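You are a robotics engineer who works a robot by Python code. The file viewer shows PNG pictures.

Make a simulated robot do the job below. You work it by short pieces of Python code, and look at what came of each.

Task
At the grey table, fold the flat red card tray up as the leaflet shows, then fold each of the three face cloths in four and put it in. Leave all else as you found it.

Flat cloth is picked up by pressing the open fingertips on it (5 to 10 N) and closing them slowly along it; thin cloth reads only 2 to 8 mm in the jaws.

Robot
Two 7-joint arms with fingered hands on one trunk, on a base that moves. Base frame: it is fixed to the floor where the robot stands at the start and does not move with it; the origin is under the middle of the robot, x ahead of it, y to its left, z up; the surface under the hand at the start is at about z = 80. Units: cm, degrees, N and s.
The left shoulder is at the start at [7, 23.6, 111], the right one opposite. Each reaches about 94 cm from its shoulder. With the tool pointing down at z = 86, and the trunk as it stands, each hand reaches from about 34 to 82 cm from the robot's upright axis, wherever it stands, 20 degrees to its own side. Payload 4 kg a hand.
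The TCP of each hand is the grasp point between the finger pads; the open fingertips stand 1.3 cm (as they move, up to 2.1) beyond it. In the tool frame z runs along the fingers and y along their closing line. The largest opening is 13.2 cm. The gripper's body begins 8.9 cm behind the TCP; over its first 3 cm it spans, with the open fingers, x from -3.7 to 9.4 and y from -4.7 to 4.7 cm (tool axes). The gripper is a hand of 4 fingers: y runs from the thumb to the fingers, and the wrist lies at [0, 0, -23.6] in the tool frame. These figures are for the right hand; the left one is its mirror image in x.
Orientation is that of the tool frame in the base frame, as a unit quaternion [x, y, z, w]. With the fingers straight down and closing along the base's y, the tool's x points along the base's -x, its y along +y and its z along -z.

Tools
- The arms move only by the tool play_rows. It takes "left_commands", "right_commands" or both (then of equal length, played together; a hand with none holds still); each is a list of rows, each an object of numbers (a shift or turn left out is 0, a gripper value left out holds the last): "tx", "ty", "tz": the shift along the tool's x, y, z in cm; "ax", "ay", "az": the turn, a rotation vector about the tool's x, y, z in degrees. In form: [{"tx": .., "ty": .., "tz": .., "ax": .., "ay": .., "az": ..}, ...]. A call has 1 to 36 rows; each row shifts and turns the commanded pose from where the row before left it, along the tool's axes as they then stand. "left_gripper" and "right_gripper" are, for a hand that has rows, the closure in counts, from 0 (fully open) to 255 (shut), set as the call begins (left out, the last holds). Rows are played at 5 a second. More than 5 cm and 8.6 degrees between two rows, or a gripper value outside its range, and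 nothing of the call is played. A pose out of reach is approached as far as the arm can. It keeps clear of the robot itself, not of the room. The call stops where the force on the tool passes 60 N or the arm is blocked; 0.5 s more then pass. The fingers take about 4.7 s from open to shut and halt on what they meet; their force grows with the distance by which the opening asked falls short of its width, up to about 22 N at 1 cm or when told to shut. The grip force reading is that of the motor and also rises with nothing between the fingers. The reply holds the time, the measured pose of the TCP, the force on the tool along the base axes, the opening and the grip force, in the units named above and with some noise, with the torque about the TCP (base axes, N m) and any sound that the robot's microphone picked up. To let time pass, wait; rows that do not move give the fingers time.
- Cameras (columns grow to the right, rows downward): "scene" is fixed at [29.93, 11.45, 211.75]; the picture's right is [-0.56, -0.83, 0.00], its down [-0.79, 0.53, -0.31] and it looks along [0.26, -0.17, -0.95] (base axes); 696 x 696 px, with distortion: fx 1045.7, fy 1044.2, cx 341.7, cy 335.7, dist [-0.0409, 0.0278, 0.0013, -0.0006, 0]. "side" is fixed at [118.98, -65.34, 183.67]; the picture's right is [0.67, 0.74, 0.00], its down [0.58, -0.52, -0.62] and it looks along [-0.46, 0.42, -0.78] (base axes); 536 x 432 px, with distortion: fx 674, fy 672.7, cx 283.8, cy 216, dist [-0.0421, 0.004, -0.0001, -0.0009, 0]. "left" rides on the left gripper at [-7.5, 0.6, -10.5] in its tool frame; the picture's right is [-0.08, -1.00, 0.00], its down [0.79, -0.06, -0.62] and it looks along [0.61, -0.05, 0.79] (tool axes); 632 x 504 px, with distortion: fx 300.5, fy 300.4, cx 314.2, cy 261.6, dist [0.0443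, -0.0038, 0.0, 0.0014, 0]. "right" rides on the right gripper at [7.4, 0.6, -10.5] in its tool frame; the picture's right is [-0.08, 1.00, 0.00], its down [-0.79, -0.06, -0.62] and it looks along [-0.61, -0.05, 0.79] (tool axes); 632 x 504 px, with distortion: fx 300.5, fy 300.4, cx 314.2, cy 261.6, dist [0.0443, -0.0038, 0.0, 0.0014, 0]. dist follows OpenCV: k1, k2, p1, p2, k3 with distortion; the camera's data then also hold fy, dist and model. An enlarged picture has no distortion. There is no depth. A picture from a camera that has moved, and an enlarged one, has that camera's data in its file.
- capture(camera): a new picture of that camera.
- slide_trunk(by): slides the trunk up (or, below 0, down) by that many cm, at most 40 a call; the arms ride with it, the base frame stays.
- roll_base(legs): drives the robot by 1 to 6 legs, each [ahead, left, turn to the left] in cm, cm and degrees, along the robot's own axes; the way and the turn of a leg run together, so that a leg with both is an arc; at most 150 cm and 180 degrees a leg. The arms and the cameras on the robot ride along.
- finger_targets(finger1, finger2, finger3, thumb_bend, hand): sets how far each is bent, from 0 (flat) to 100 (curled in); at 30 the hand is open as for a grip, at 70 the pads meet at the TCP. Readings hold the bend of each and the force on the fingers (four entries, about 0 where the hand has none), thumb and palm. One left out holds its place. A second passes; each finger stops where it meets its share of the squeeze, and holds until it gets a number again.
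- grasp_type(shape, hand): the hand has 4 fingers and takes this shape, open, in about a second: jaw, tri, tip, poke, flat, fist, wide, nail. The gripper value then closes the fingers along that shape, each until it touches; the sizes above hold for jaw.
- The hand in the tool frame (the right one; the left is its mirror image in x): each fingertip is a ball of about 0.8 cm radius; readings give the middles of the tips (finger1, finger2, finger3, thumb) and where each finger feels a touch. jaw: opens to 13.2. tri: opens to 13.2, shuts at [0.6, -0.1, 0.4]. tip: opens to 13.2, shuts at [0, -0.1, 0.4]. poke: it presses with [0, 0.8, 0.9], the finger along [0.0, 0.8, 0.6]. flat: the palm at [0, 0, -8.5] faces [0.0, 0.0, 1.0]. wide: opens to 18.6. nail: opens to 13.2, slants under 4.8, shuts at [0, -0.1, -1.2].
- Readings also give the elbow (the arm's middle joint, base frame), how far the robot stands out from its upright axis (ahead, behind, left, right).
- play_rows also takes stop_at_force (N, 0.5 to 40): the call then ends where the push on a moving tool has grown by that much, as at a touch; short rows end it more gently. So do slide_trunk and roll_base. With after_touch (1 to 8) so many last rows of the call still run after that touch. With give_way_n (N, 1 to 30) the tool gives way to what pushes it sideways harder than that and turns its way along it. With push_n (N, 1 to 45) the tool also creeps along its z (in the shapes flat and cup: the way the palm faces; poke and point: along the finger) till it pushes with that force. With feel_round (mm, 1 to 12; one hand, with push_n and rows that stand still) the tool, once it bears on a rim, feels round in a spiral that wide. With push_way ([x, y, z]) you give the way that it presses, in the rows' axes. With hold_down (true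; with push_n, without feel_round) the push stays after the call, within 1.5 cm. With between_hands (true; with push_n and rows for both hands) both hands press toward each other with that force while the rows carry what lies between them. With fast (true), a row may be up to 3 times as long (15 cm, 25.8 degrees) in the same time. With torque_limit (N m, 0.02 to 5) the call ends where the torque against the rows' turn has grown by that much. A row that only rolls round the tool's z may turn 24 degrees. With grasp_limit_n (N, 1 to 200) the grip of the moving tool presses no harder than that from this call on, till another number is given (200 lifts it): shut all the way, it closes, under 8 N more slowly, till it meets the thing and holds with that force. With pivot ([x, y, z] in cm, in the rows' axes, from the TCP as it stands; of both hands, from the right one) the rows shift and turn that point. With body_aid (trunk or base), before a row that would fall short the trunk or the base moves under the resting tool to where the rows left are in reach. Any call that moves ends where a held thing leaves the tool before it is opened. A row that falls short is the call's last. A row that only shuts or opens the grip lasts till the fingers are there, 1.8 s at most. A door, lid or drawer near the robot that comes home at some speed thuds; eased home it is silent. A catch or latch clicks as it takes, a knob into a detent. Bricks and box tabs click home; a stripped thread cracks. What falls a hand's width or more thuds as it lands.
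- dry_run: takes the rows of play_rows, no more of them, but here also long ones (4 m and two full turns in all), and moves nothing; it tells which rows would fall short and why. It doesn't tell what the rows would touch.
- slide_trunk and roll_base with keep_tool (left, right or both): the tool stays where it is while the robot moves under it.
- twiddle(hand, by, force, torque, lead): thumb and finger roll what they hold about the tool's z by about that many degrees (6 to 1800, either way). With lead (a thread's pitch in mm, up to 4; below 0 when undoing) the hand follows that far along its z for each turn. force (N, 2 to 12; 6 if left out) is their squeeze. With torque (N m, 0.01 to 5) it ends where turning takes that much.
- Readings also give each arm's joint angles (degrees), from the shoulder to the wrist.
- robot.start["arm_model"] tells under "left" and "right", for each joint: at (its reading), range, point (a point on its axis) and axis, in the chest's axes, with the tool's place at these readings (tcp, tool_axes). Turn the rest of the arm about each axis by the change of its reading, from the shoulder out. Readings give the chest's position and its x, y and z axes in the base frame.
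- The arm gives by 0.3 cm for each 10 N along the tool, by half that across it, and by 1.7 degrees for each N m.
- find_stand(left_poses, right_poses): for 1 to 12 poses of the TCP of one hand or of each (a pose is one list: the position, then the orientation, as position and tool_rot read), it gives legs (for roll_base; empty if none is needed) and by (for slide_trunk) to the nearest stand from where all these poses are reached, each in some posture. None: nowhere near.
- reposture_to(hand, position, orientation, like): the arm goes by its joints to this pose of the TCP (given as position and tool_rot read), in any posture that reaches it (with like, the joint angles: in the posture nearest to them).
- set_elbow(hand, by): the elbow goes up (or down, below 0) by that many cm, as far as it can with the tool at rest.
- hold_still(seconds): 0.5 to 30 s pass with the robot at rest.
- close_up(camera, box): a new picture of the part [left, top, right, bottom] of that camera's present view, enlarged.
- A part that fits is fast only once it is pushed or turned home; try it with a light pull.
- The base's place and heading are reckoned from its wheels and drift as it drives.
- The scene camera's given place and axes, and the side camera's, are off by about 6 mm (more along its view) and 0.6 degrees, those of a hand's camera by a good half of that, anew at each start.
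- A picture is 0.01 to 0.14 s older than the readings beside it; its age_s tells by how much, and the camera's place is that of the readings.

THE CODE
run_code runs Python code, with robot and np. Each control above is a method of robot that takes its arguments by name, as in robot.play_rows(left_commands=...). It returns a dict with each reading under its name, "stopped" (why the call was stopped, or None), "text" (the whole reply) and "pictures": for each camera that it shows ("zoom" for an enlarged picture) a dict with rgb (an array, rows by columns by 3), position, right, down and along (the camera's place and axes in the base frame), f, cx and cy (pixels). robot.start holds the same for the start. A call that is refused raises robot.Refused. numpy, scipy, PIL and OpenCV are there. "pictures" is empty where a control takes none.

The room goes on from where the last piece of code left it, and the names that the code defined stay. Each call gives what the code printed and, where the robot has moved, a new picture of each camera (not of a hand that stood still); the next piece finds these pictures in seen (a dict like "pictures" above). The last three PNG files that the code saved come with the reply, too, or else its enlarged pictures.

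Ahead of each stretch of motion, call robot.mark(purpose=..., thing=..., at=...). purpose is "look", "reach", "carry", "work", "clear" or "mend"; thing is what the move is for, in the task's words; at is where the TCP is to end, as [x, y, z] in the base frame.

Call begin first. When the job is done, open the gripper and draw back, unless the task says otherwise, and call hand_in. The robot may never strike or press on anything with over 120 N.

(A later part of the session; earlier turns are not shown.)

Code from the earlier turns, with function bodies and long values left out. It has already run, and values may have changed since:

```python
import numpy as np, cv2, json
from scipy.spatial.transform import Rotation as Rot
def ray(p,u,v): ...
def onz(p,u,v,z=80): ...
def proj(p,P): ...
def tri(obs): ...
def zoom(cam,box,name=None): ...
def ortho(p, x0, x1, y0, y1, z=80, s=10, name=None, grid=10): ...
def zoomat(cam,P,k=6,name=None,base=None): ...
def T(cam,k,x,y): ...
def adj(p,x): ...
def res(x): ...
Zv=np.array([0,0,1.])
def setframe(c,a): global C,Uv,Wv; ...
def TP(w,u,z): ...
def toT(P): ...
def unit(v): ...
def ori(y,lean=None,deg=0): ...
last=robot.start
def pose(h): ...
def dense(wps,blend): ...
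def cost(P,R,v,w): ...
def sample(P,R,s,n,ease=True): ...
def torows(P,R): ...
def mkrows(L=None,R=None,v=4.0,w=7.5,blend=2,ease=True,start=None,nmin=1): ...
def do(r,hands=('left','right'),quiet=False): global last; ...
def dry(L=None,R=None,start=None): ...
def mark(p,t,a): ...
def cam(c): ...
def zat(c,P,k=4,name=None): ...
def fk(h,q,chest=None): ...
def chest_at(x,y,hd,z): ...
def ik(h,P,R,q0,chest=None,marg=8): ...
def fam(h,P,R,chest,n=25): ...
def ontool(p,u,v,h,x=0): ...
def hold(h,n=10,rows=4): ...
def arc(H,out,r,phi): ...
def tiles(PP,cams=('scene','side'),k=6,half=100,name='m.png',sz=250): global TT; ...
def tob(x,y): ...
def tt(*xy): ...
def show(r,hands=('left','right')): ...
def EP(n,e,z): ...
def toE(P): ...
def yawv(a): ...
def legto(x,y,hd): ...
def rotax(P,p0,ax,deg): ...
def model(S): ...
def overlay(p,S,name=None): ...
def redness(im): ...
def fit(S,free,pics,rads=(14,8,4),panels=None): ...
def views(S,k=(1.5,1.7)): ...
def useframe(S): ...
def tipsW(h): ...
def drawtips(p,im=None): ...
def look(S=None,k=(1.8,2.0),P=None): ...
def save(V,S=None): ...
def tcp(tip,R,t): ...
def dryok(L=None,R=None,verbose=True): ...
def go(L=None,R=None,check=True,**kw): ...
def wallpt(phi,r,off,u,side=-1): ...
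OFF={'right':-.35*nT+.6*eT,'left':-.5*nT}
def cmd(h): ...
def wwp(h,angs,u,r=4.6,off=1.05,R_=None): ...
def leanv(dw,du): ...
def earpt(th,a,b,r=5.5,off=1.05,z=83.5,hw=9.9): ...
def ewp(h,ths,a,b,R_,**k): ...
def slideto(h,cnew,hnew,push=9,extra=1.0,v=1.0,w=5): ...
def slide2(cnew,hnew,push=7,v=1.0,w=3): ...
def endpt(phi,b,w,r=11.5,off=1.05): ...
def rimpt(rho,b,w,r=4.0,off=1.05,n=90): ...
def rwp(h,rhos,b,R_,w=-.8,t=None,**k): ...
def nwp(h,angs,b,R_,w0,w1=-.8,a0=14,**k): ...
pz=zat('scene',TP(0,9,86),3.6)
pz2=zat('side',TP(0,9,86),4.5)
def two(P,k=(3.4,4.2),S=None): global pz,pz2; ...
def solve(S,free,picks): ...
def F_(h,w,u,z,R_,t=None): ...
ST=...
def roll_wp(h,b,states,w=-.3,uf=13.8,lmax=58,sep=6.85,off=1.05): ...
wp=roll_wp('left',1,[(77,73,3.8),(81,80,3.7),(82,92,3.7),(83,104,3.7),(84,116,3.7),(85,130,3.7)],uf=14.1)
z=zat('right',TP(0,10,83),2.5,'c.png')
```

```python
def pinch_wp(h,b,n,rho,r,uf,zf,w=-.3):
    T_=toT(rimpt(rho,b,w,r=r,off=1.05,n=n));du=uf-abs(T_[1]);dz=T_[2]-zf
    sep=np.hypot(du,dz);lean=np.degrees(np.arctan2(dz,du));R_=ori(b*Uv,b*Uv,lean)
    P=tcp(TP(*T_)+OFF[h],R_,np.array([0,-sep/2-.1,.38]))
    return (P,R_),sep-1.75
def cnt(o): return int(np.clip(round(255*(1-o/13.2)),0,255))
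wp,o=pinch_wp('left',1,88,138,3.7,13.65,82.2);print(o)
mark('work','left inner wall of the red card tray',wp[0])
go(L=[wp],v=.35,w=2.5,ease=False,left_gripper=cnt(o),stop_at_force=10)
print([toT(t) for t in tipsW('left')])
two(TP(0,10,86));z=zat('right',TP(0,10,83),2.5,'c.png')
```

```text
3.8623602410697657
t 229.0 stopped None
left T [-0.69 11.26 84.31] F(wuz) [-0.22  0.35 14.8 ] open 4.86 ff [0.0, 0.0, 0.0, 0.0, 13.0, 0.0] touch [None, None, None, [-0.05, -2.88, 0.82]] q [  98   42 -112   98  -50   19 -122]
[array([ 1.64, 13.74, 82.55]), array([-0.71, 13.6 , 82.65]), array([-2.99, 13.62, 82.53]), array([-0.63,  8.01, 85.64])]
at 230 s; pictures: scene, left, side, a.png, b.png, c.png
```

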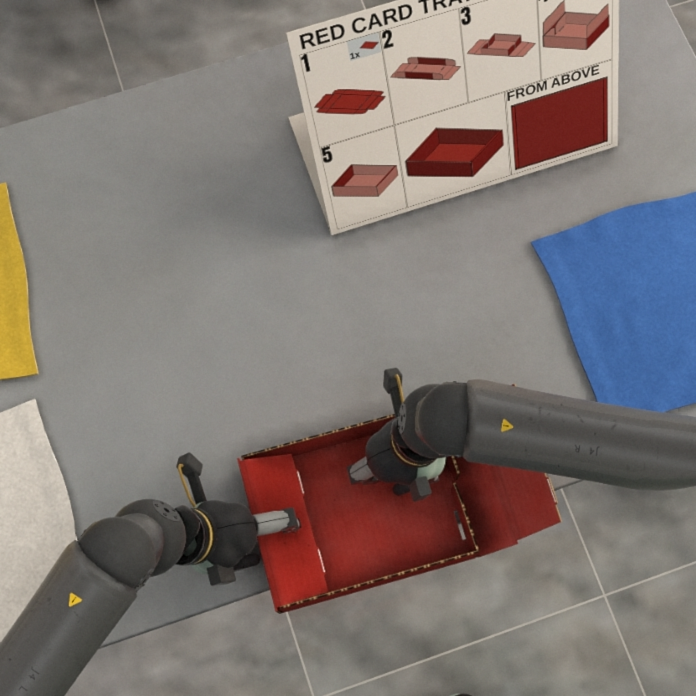

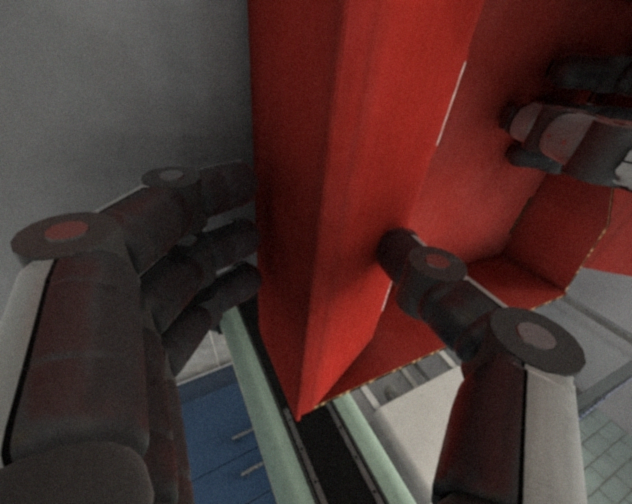

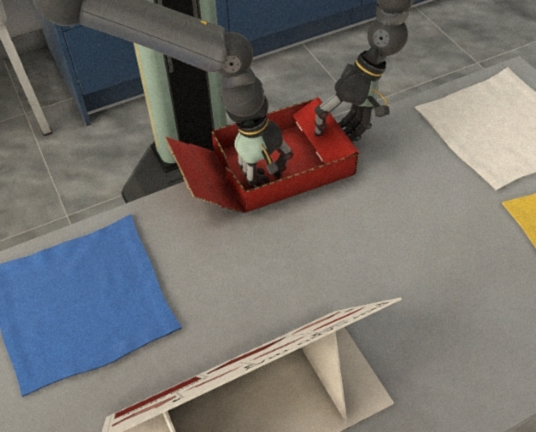

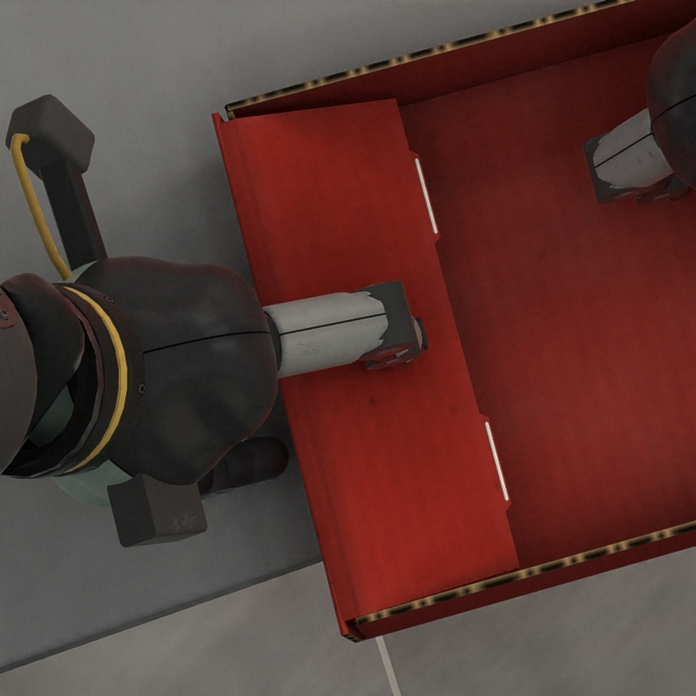

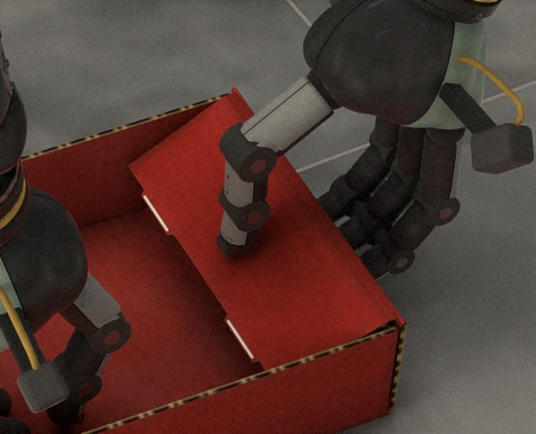

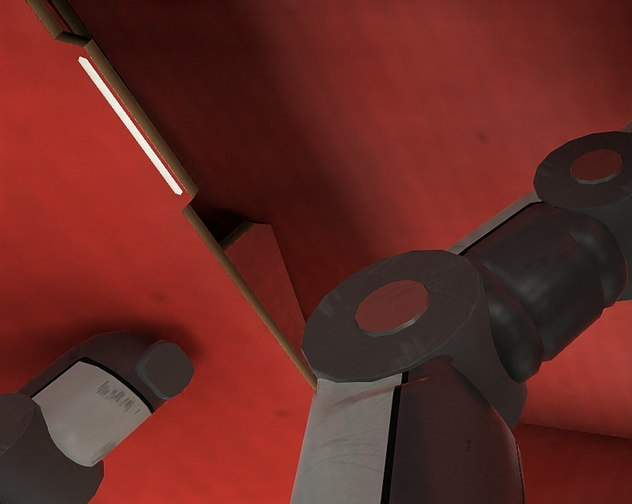

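```python
P,R=pose('left');c0=cmd('left')
print(toT(c0[0]),last['left_fingertips'])
mark('mend','left inner wall of the red card tray',P+1.1*Uv)
go(L=[(c0[0]+.45*Zv+.2*Uv,R),(c0[0]+.5*Zv+1.2*Uv,R)],v=.3,blend=0,ease=False,start={'left':c0},tail=1)
print([toT(t) for t in tipsW('left')])
two(TP(0,10,86));z=zat('right',TP(0,10,83),2.5,'c.png')
```

```text
[-0.68 11.16 83.87] [[-2.34, 3.0, 0.44], [0.01, 2.84, 0.4], [2.29, 2.93, 0.48], [-0.04, -3.5, 0.31]]
t 231.9 stopped None
left T [-0.69 12.11 84.27] F(wuz) [ 0.74 -6.81  3.9 ] open 5.09 ff [0.1, 0.0, 0.0, 0.1, 6.4, 0.0] touch [None, None, None, [0.04, -3.19, 0.87]] q [  99   42 -112   98  -51   19 -123]
[array([ 1.64, 14.61, 82.54]), array([-0.71, 14.47, 82.65]), array([-2.99, 14.51, 82.54]), array([-0.79,  8.5 , 85.61])]
at 233 s; pictures: scene, left, side, a.png, b.png, c.png
```

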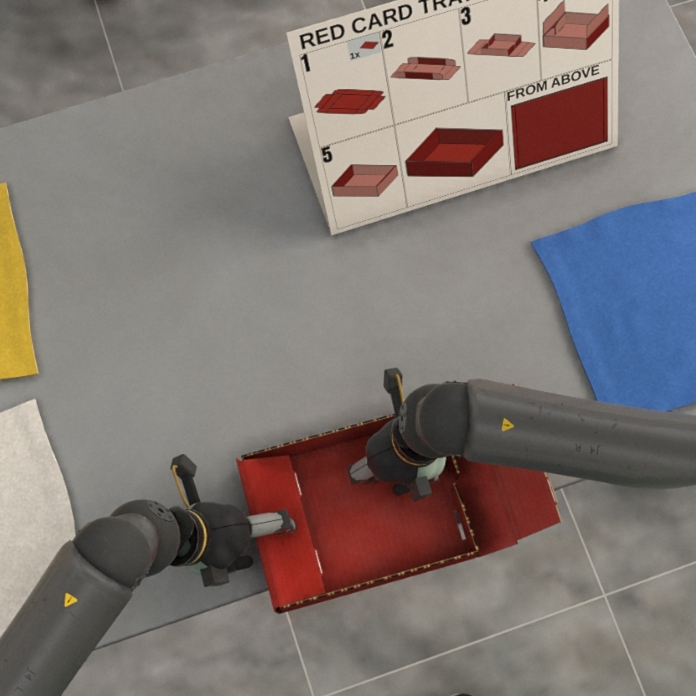

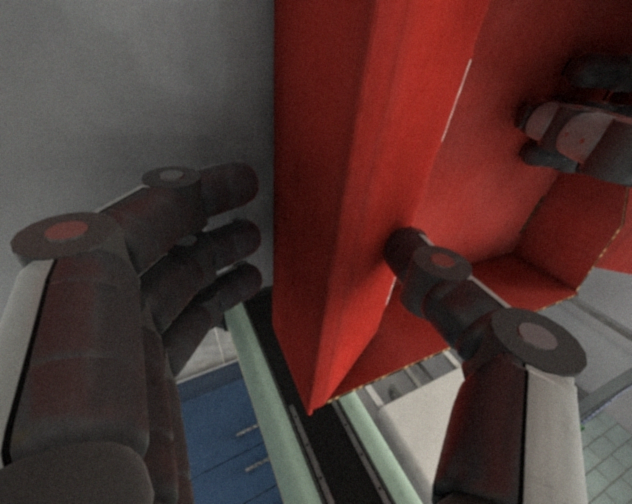

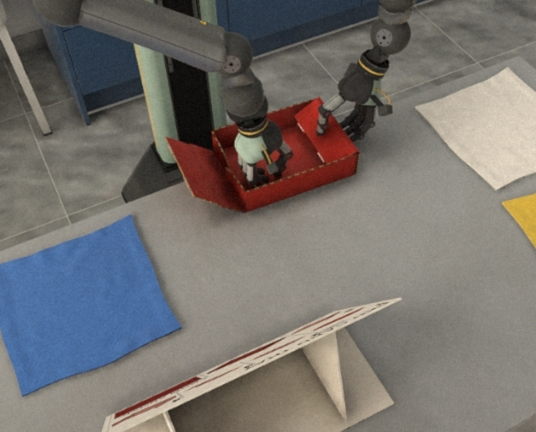

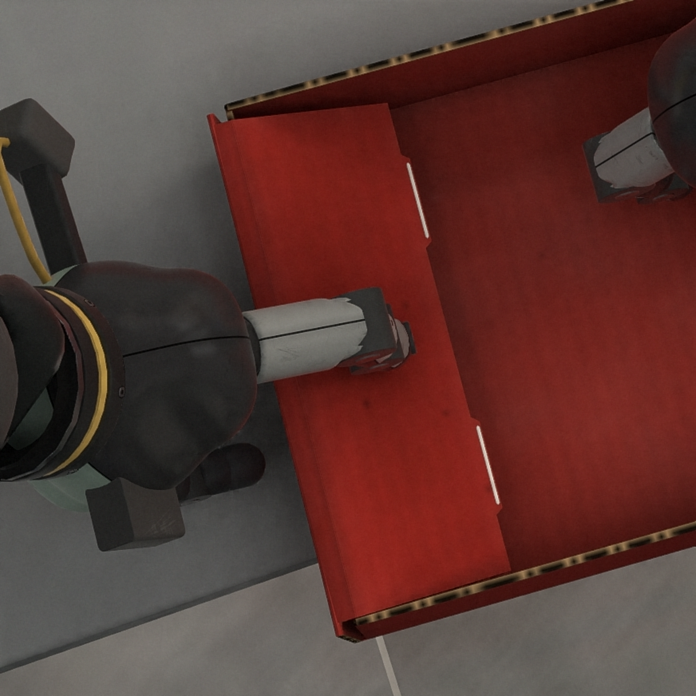

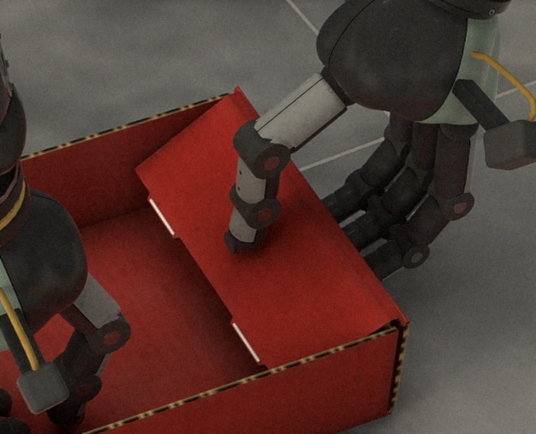

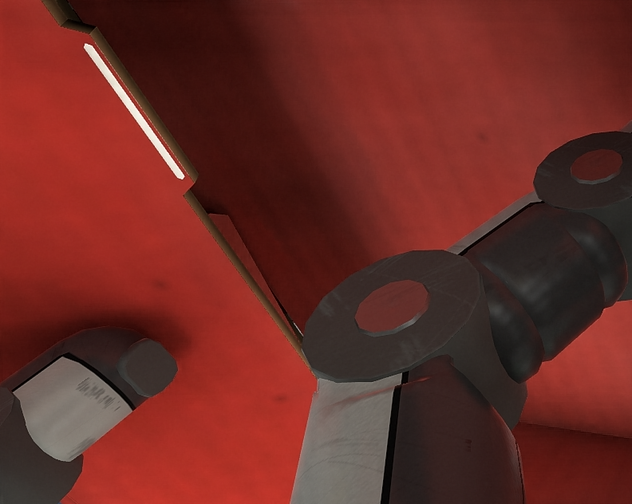

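```python
wp,o=pinch_wp('left',1,89,146,3.7,13.6,82.3);print(o,toT(wp[0]))
mark('work','left inner wall of the red card tray',wp[0])
go(L=[wp],v=.35,w=2.5,ease=False,left_gripper=cnt(o),stop_at_force=12,start={'left':cmd('left')})
print([toT(t) for t in tipsW('left')])
two(TP(0,10,86));z=zat('right',TP(0,10,83),2.5,'c.png')
```

```text
3.3604961163219738 [-0.72 11.3  83.69]
t 234.8 stopped None
left T [-0.66 11.52 83.81] F(wuz) [-0.48 -1.1   5.1 ] open 4.48 ff [0.1, 0.0, 0.0, 0.1, 4.6, 0.0] touch [None, None, None, [0.04, -2.38, 0.59]] q [ 100   38 -113   98  -54   17 -120]
[array([ 1.64, 14.09, 82.27]), array([-0.67, 14.03, 82.42]), array([-2.95, 14.08, 82.32]), array([-0.71,  8.51, 84.67])]
at 236 s; pictures: scene, left, side, a.png, b.png, c.png
```

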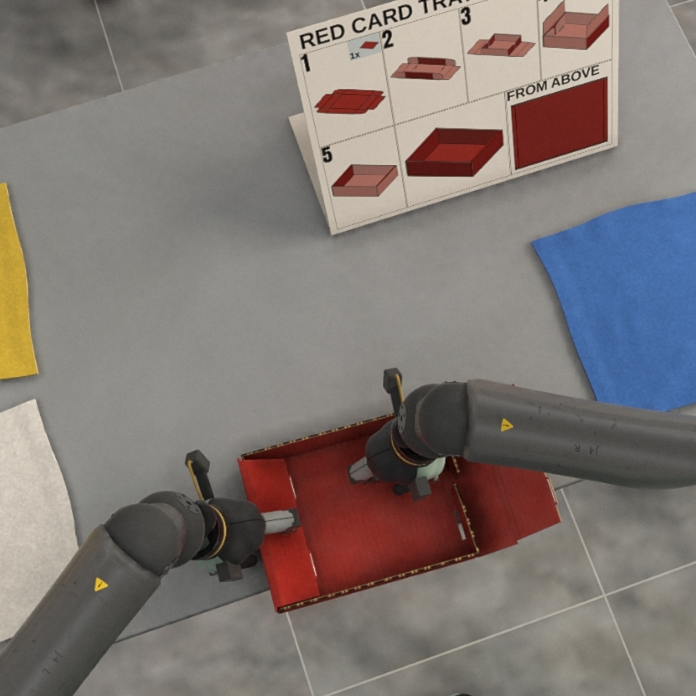

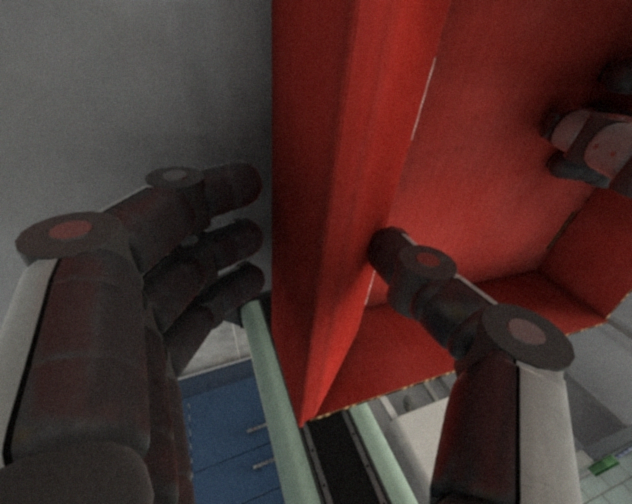

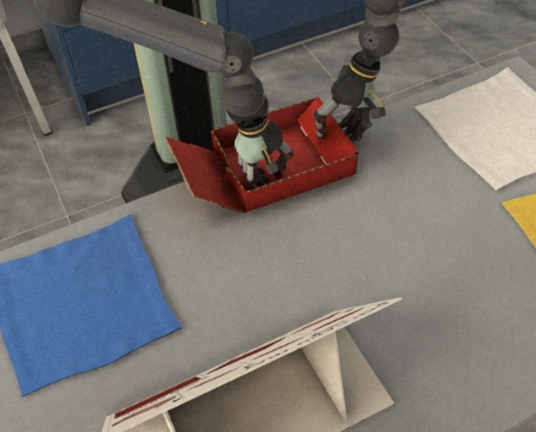

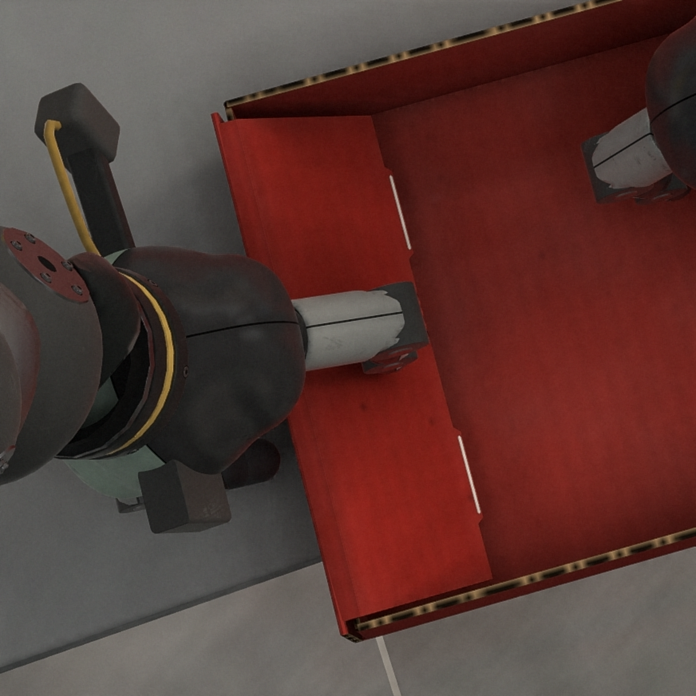

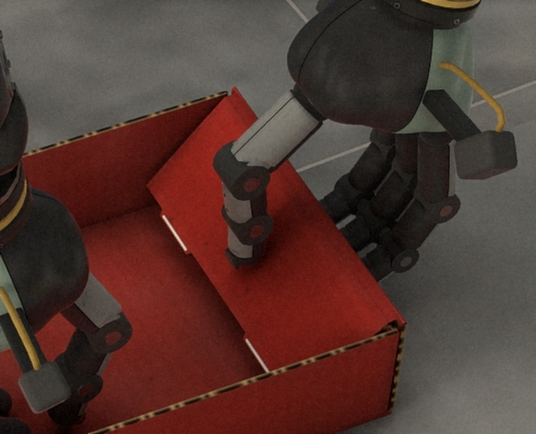

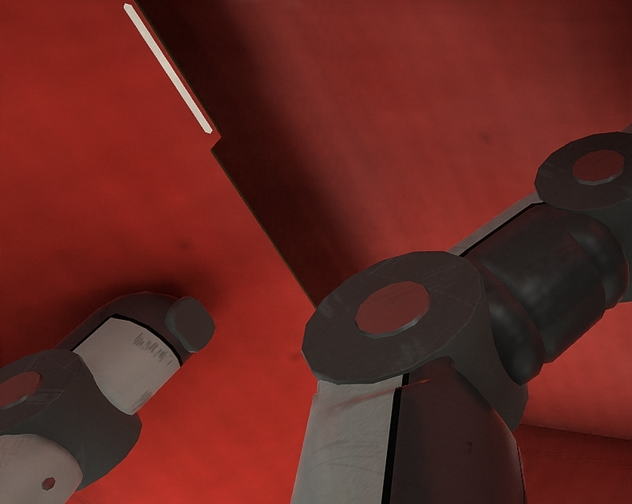

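```python
print(last['left_fingertips'],last['left_grip_force'])
R_=ori(Uv,Uv,3)
mark('work','left inner wall of the red card tray',TP(-.3,12.05,82.9))
r=go(L=[(TP(-.3,12.05,82.9)+OFF['left'],R_)],v=.3,w=2.6,ease=False,left_gripper=255,grasp_limit_n=16,start={'left':cmd('left')},tail=6)
print([toT(t) for t in tipsW('left')],last['left_grip_force'])
two(TP(0,10,84));z=zat('right',TP(3,11,81),2.5,'c.png')
```

```text
[[-2.3, 2.95, 0.51], [0.01, 2.84, 0.4], [2.29, 2.93, 0.48], [0.06, -3.12, 0.28]] 5.0
t 239.2 stopped None
left T [-0.77 11.9  83.12] F(wuz) [ 0.23 -2.66  3.5 ] open 4.06 ff [0.0, 0.0, 0.0, 0.0, 3.7, 0.0] touch [None, None, None, [0.02, -2.2, 0.55]] q [ 105   24 -118   96  -65   12 -112]
[array([ 1.53, 14.54, 82.48]), array([-0.83, 14.49, 82.56]), array([-3.13, 14.43, 82.48]), array([-0.83,  9.01, 83.03])] 4.9
at 240 s; pictures: scene, left, side, a.png, b.png, c.png
```

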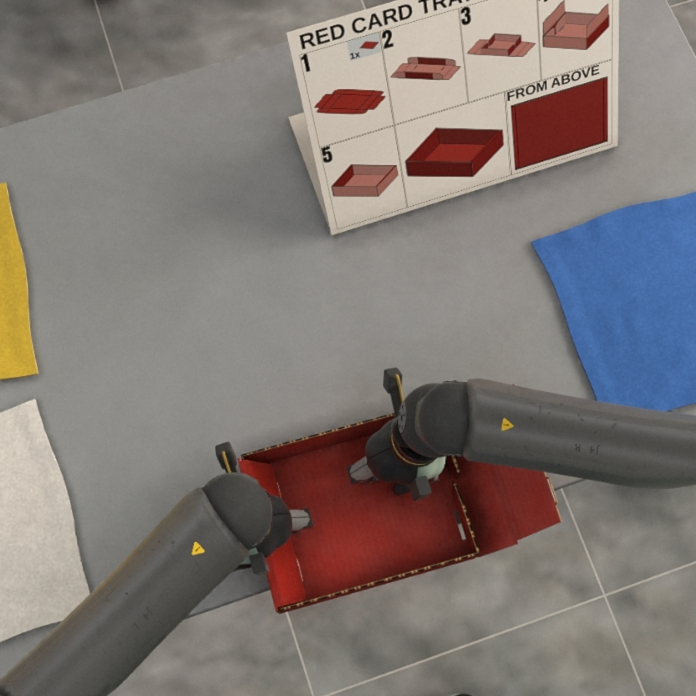

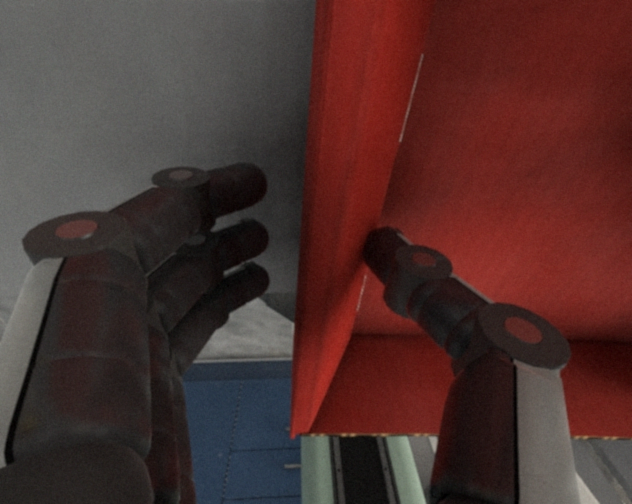

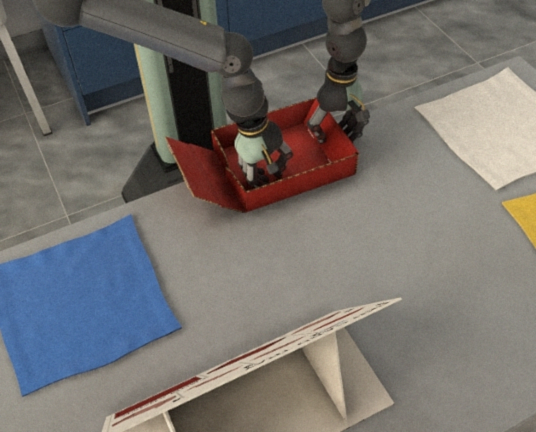

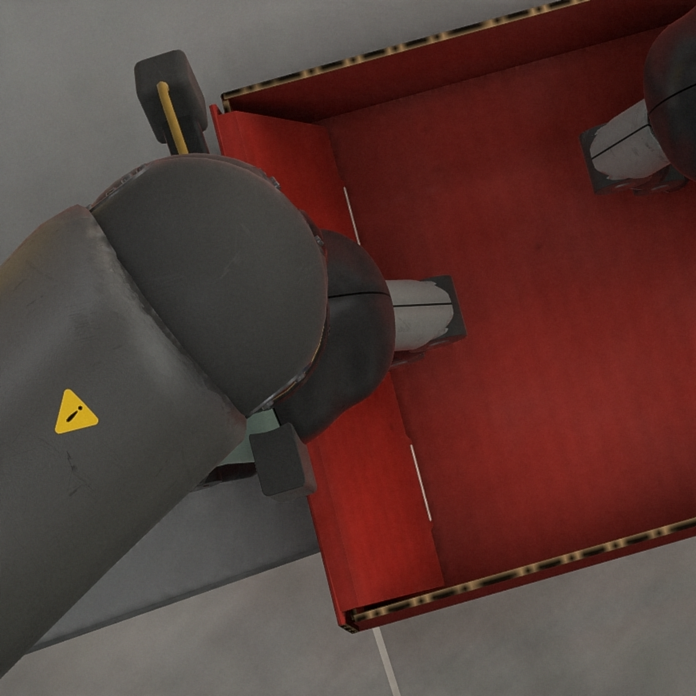

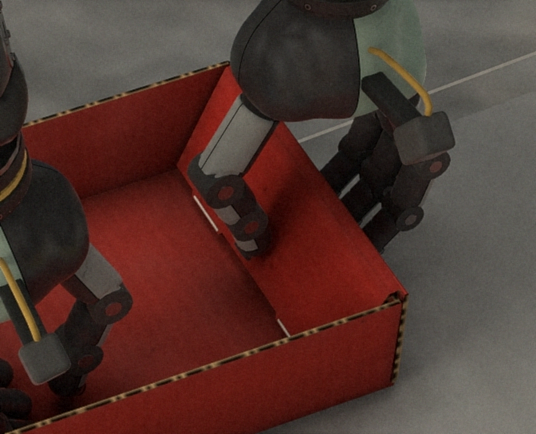

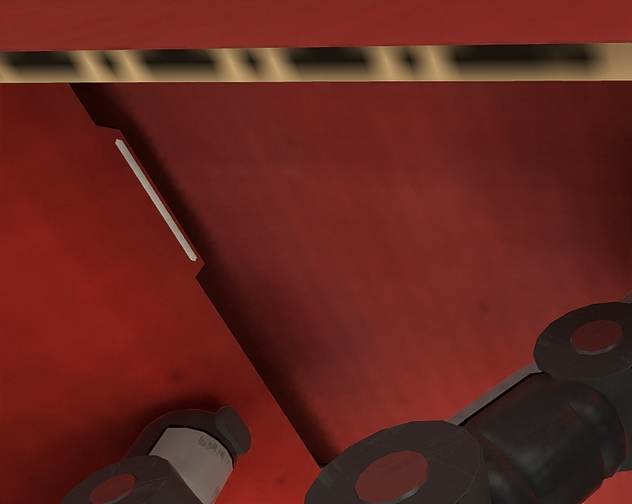

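```python
P,R=pose('left')
mark('work','left inner wall of the red card tray',P+1.5*Uv-.4*Zv)
r=go(L=[(P+.8*Uv-.35*Zv,R),(P+1.5*Uv-.45*Zv,R)],v=.25,blend=0,ease=False,stop_at_force=10)
print([toT(t) for t in tipsW('left')],last['left_grip_force'])
two(TP(0,10,84));z=zat('right',TP(3,11,81),2.5,'c.png')
```

```text
t 242.5 stopped stopped in row 7 (left hand): the force on the tool changed by as much as was asked; the commanded pose now lies on the row's line, as far along as the tool got
left T [-0.74 12.01 82.92] F(wuz) [  0.52 -10.35   1.  ] open 3.02 ff [0.0, 0.1, 0.0, 0.0, 10.3, 0.1] touch [None, None, None, [-0.04, -1.79, 0.51]] q [ 104   25 -118   96  -64   12 -113]
[array([ 1.6 , 13.66, 82.51]), array([-0.78, 13.73, 82.5 ]), array([-2.99, 13.73, 82.38]), array([-0.75,  9.48, 82.76])] 16.1
at 243 s; pictures: scene, left, side, a.png, b.png, c.png
```

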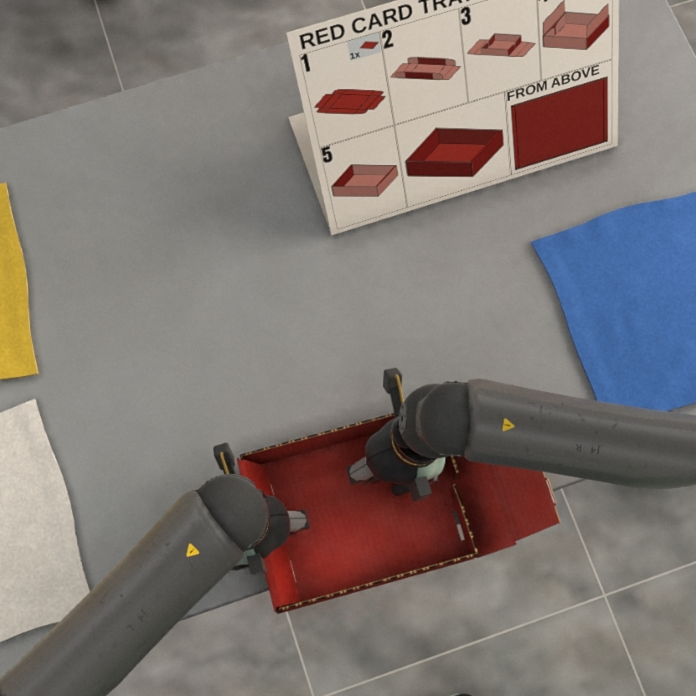

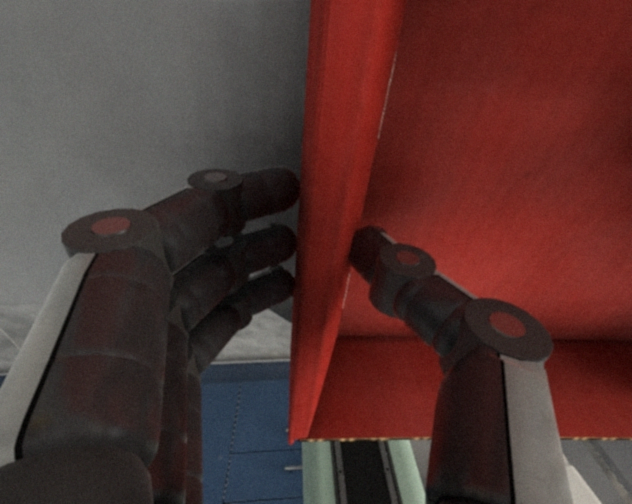

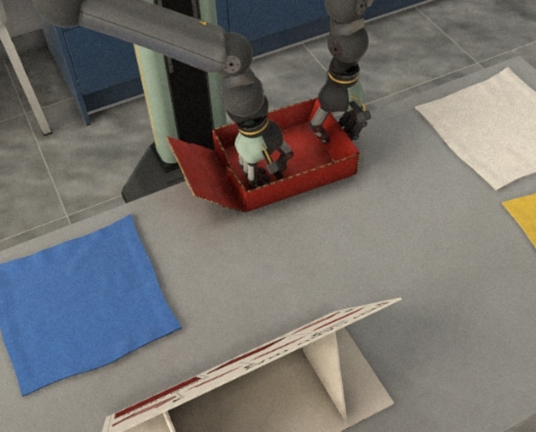

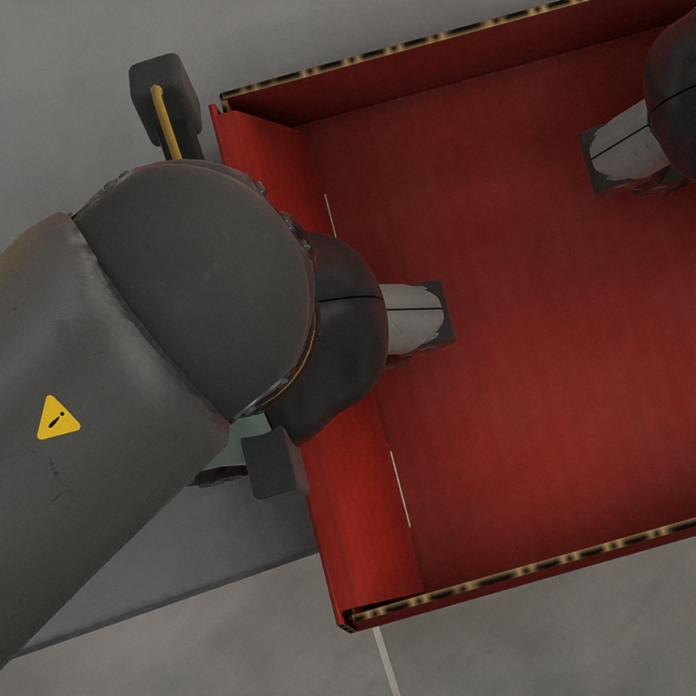

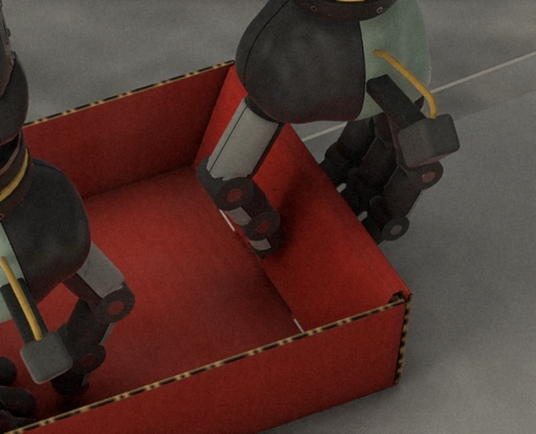

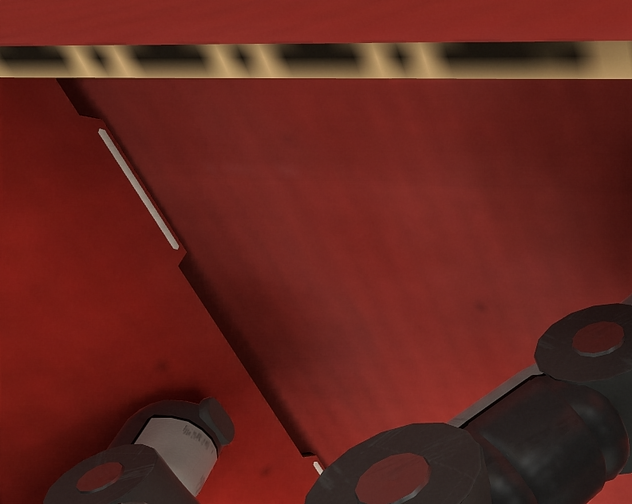

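```python
c0=cmd('left');P,R=c0
R2=ori(Uv,Uv,5)
mark('work','left inner wall of the red card tray',P-1.1*Zv)
r=go(L=[(P-1.15*Zv-.45*Uv,R)],v=.3,blend=0,ease=False,start={'left':c0},left_gripper=255,grasp_limit_n=200,tail=5)
print([toT(t) for t in tipsW('left')],last['left_grip_force'])
two(TP(0,10,84));z=zat('right',TP(3,11,81),2.5,'c.png')
```

```text
t 245.3 stopped None
left T [-0.67 11.86 82.7 ] F(wuz) [-0.62 -2.62 26.3 ] open 2.54 ff [5.9, 6.2, 6.9, 0.0, 25.5, 0.0] touch [[-2.29, 0.83, 0.3], [0.02, 0.8, 0.29], [2.3, 0.81, 0.35], [0.0, -1.41, 0.4]] q [ 104   24 -118   95  -64   12 -113]
[array([ 1.59, 13.22, 82.38]), array([-0.65, 13.28, 82.29]), array([-3.05, 13.18, 82.33]), array([-0.78,  9.89, 82.63])] 21.7
at 245 s; pictures: scene, side, a.png, b.png, c.png
```

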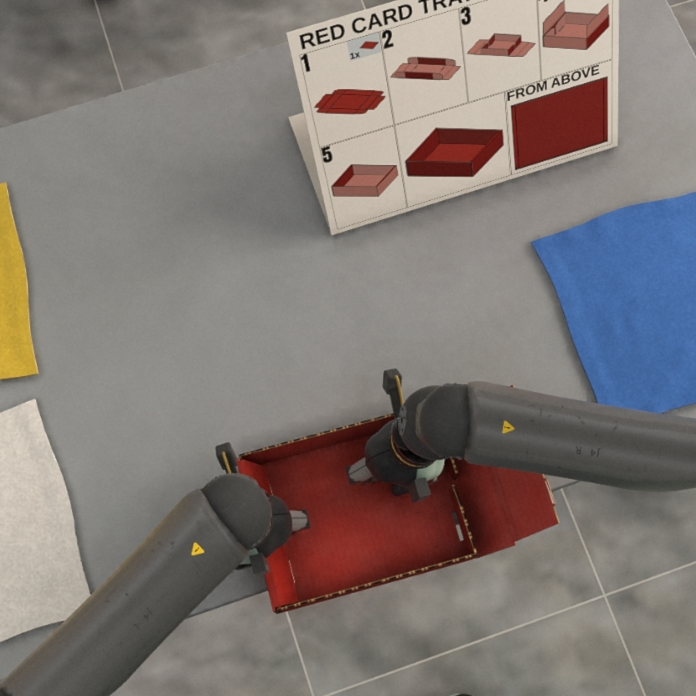

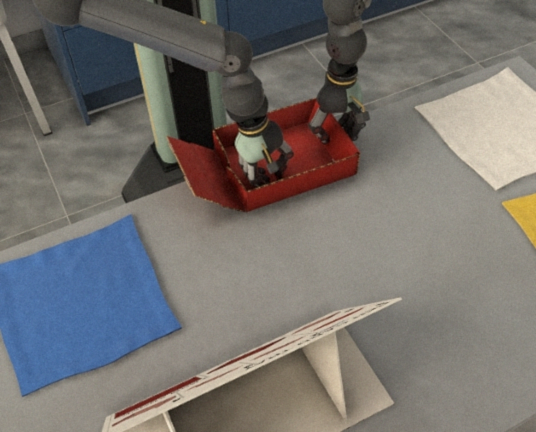

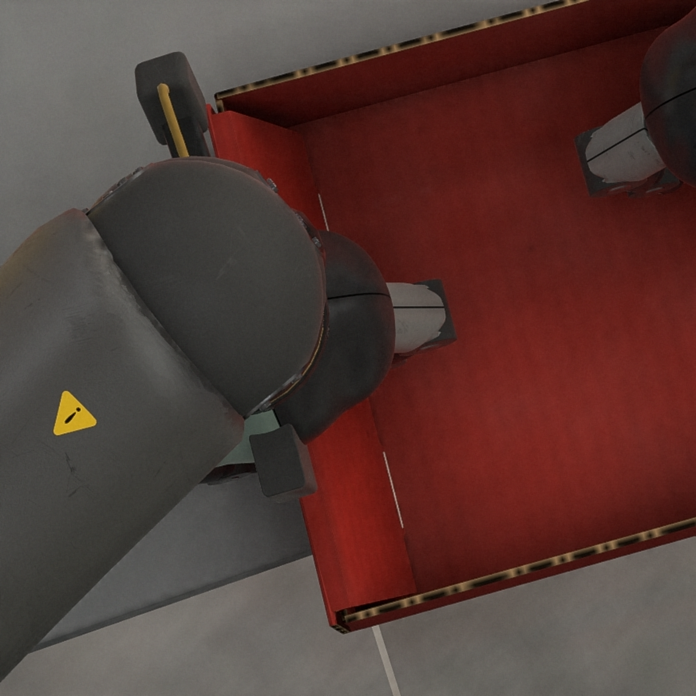

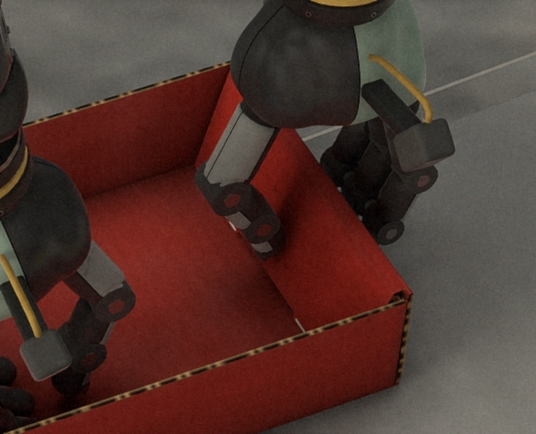

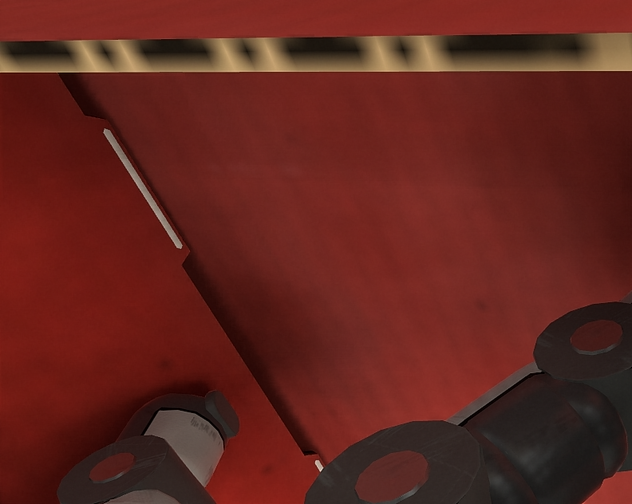

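```python
c0=cmd('left');P,R=c0
piv=tipsW('left')[1]-0.8*Uv
def about(P,R,piv,ax,deg):
    Q=Rot.from_rotvec(unit(ax)*np.radians(deg));return piv+Q.apply(P-piv),Q*R
P1=P+.75*Zv
axL=np.cross(Zv,Uv)
wp=[(P1,R),about(P1,R,piv,axL,5),about(P1,R,piv,axL,10)]
mark('work','left inner wall of the red card tray',wp[-1][0])
r=go(L=wp,v=.3,w=1.5,blend=0,ease=False,start={'left':c0},tail=4)
print([toT(t) for t in tipsW('left')],last['left_grip_force'],last['left_wrist_torque']);show(r,['right'])
two(TP(0,10,84));z=zat('right',TP(3,11,81),2.5,'c.png')
```

```text
t 248.3 stopped None
left T [-0.7  12.   82.74] F(wuz) [ 1.4  -3.02 10.6 ] open 2.32 ff [4.3, 5.9, 6.2, 0.0, 18.1, 0.1] touch [[-2.3, 0.77, 0.43], [0.02, 0.75, 0.4], [2.33, 0.78, 0.38], [-0.04, -1.52, 0.33]] q [ 102   32 -116   97  -58   14 -117]
[array([ 1.64, 13.26, 82.17]), array([-0.69, 13.16, 82.14]), array([-3.  , 13.18, 82.18]), array([-0.67,  9.89, 82.92])] 22.1 [0.26, 0.05, -0.06]
t 248.3 stopped None
right T [ 3.19 -4.07 81.69] F(wuz) [-0.18  1.52 25.7 ] open 0.93 ff [3.6, 8.4, 13.8, 0.0, 0.0, 0.1] touch [[2.14, 1.22, 1.53], [-0.21, 1.18, 1.47], [-2.47, 1.22, 1.54], None] q [ 100   19 -117   87  -56   15 -107]
at 248 s; pictures: scene, left, side, a.png, b.png, c.png
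```

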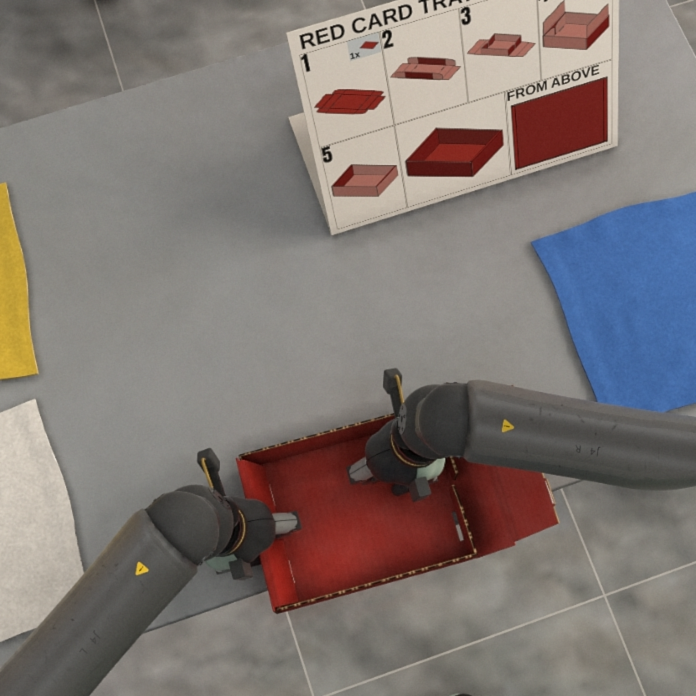

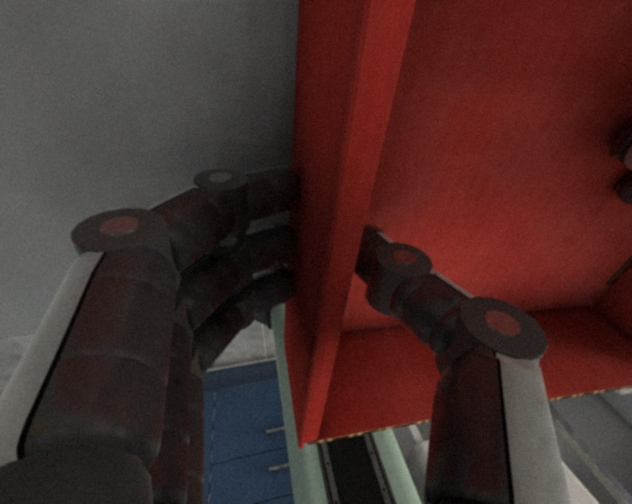

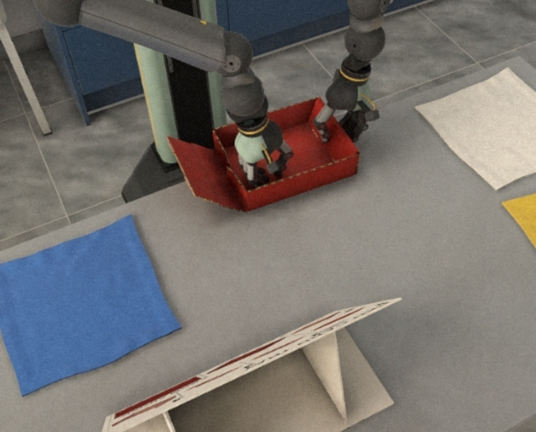

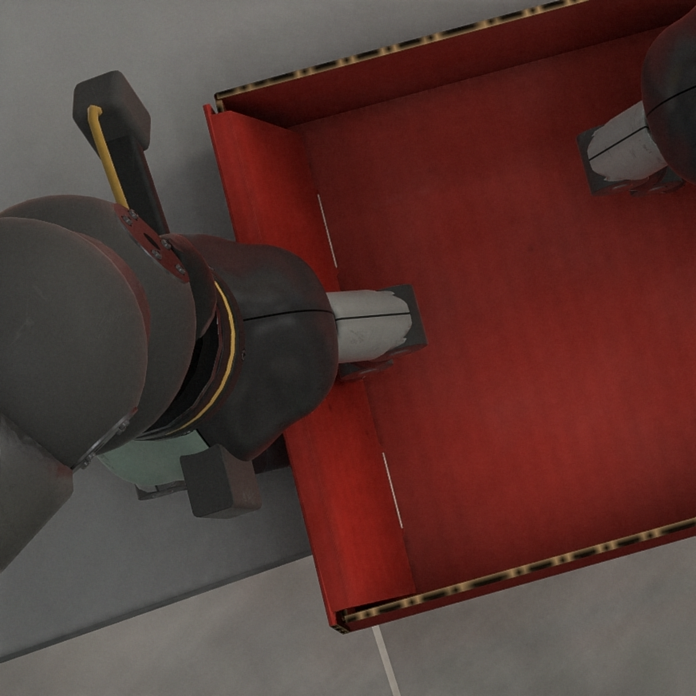

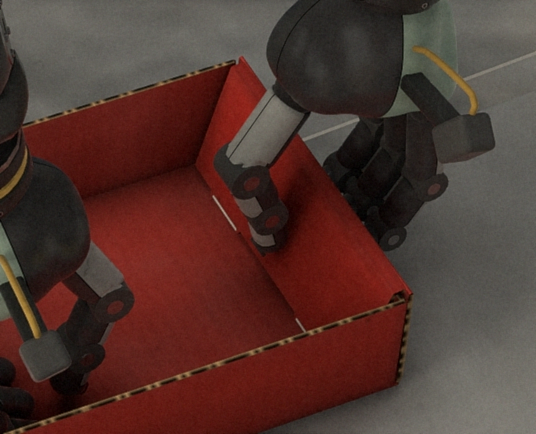

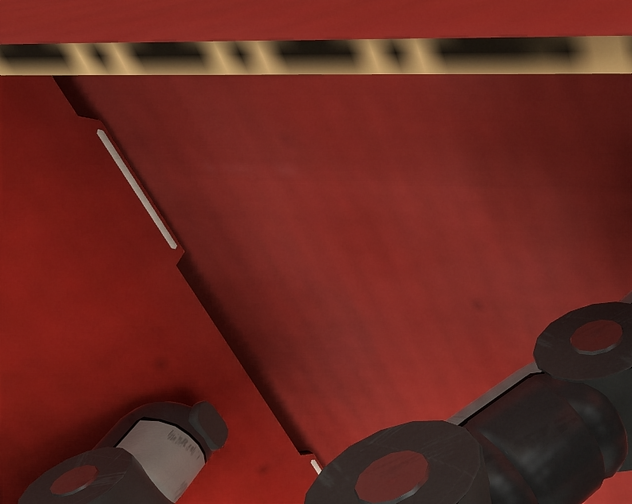

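```python
ST.update(wP=90,wM=90,ePP=90,eMP=90,nP=90,rP=82,iP=82)
V=look(k=(2,2.2));ST=fit(ST,['x','y','h'],V,rads=(8,4),panels=['wM','wP','nM','iM']);useframe(ST)
for uv in [(384,453),(402,527),(318,194),(337,267)]: print(toT(onz(pz,*uv,80.15)))
print('far inner corner',toT(onz(pz,299,124,80.3)),'slot right near',toT(onz(cam('scene'),459,527,80)))
za=zat('side',TP(8,12,85),6,'a.png');zb=zat('scene',TP(8,12,85),6,'b.png');zc=zoom('left',[240,330,400,458],'c.png')
```

```text
fit {'x': 46.01, 'y': 0.45, 'h': -18.28} n [54, 38] med 0.32
[-3.56  9.72 80.15]
[-6.28  9.74 80.15]
[ 6.29  9.75 80.15]
[ 3.47  9.72 80.15]
far inner corner [ 9.01  9.79 80.3 ] slot right near [ -5.11 -11.72  80.  ]
at 248 s; pictures: a.png, b.png, c.png
```

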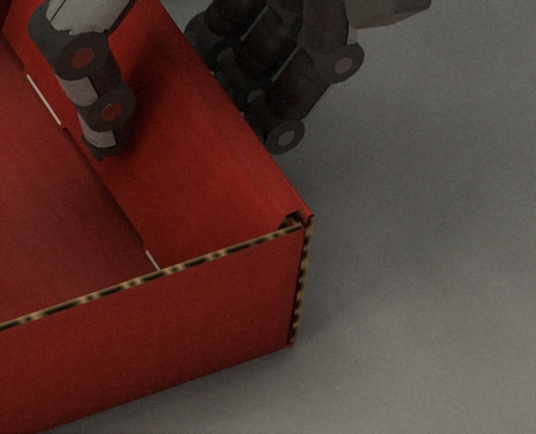

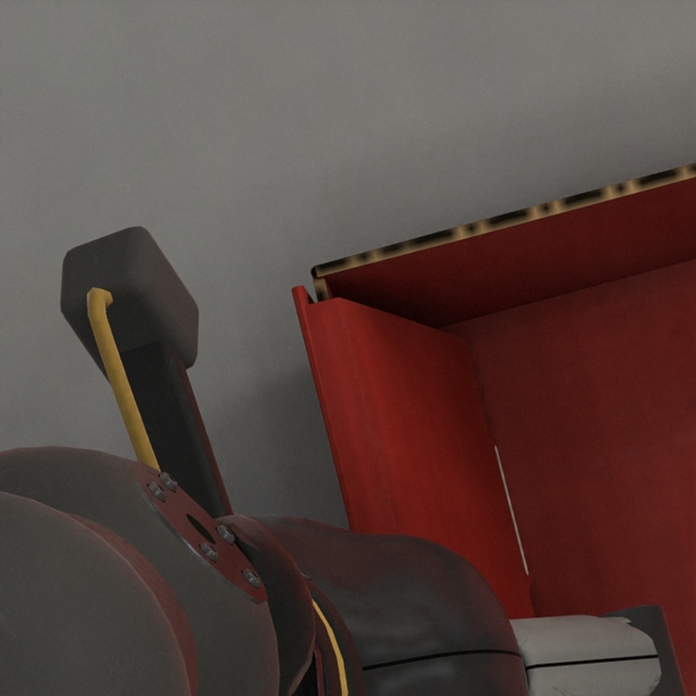

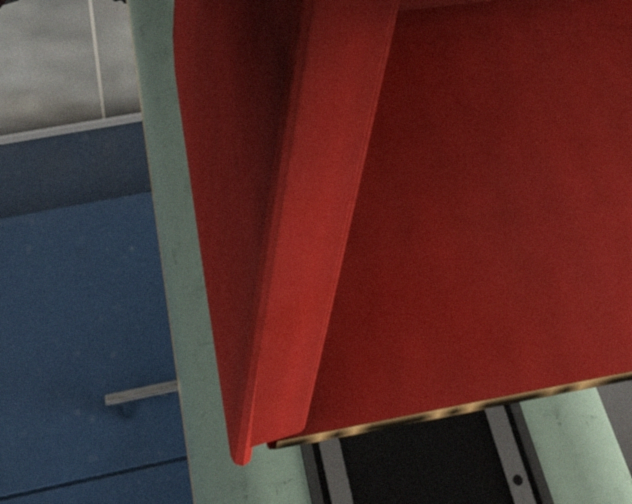

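```python
c0=cmd('left');P,R=c0
piv=tipsW('left')[1]-0.8*Uv
P1=P+.5*Zv
wp=[(P1,R),about(P1+.05*Zv,R,piv,axL,4),about(P1+.1*Zv,R,piv,axL,8)]
mark('work','left inner wall of the red card tray',wp[-1][0])
r=go(L=wp,v=.2,w=1.5,blend=0,ease=False,start={'left':c0},tail=4)
print([toT(t) for t in tipsW('left')],last['left_grip_force'],last['left_wrist_torque']);show(r,['right'])
two(TP(0,10,84));z=zat('right',TP(3,11,81),2.5,'c.png')
```

```text
t 250.8 stopped None
left T [-0.81 12.02 82.85] F(wuz) [ 2.8 -5.6  0.2] open 1.98 ff [3.2, 4.4, 4.7, 0.1, 16.0, 0.0] touch [[-2.29, 0.67, 0.44], [-0.06, 0.76, 0.48], [2.31, 0.71, 0.58], [0.0, -1.22, 0.21]] q [ 100   38 -114   98  -54   16 -121]
[array([ 1.46, 13.03, 82.17]), array([-0.81, 13.04, 82.13]), array([-3.13, 13.04, 82.12]), array([-0.85, 10.29, 83.24])] 21.4 [0.24, -0.02, -0.04]
t 250.8 stopped None
right T [ 3.18 -4.17 81.66] F(wuz) [-1.23  2.12 25.8 ] open 0.99 ff [3.0, 10.1, 12.8, 0.1, 0.0, 0.1] touch [[2.21, 1.14, 1.49], [-0.14, 1.13, 1.4], [-2.4, 1.23, 1.38], None] q [ 101   19 -117   87  -56   15 -107]
at 251 s; pictures: scene, left, side, a.png, b.png, c.png
```

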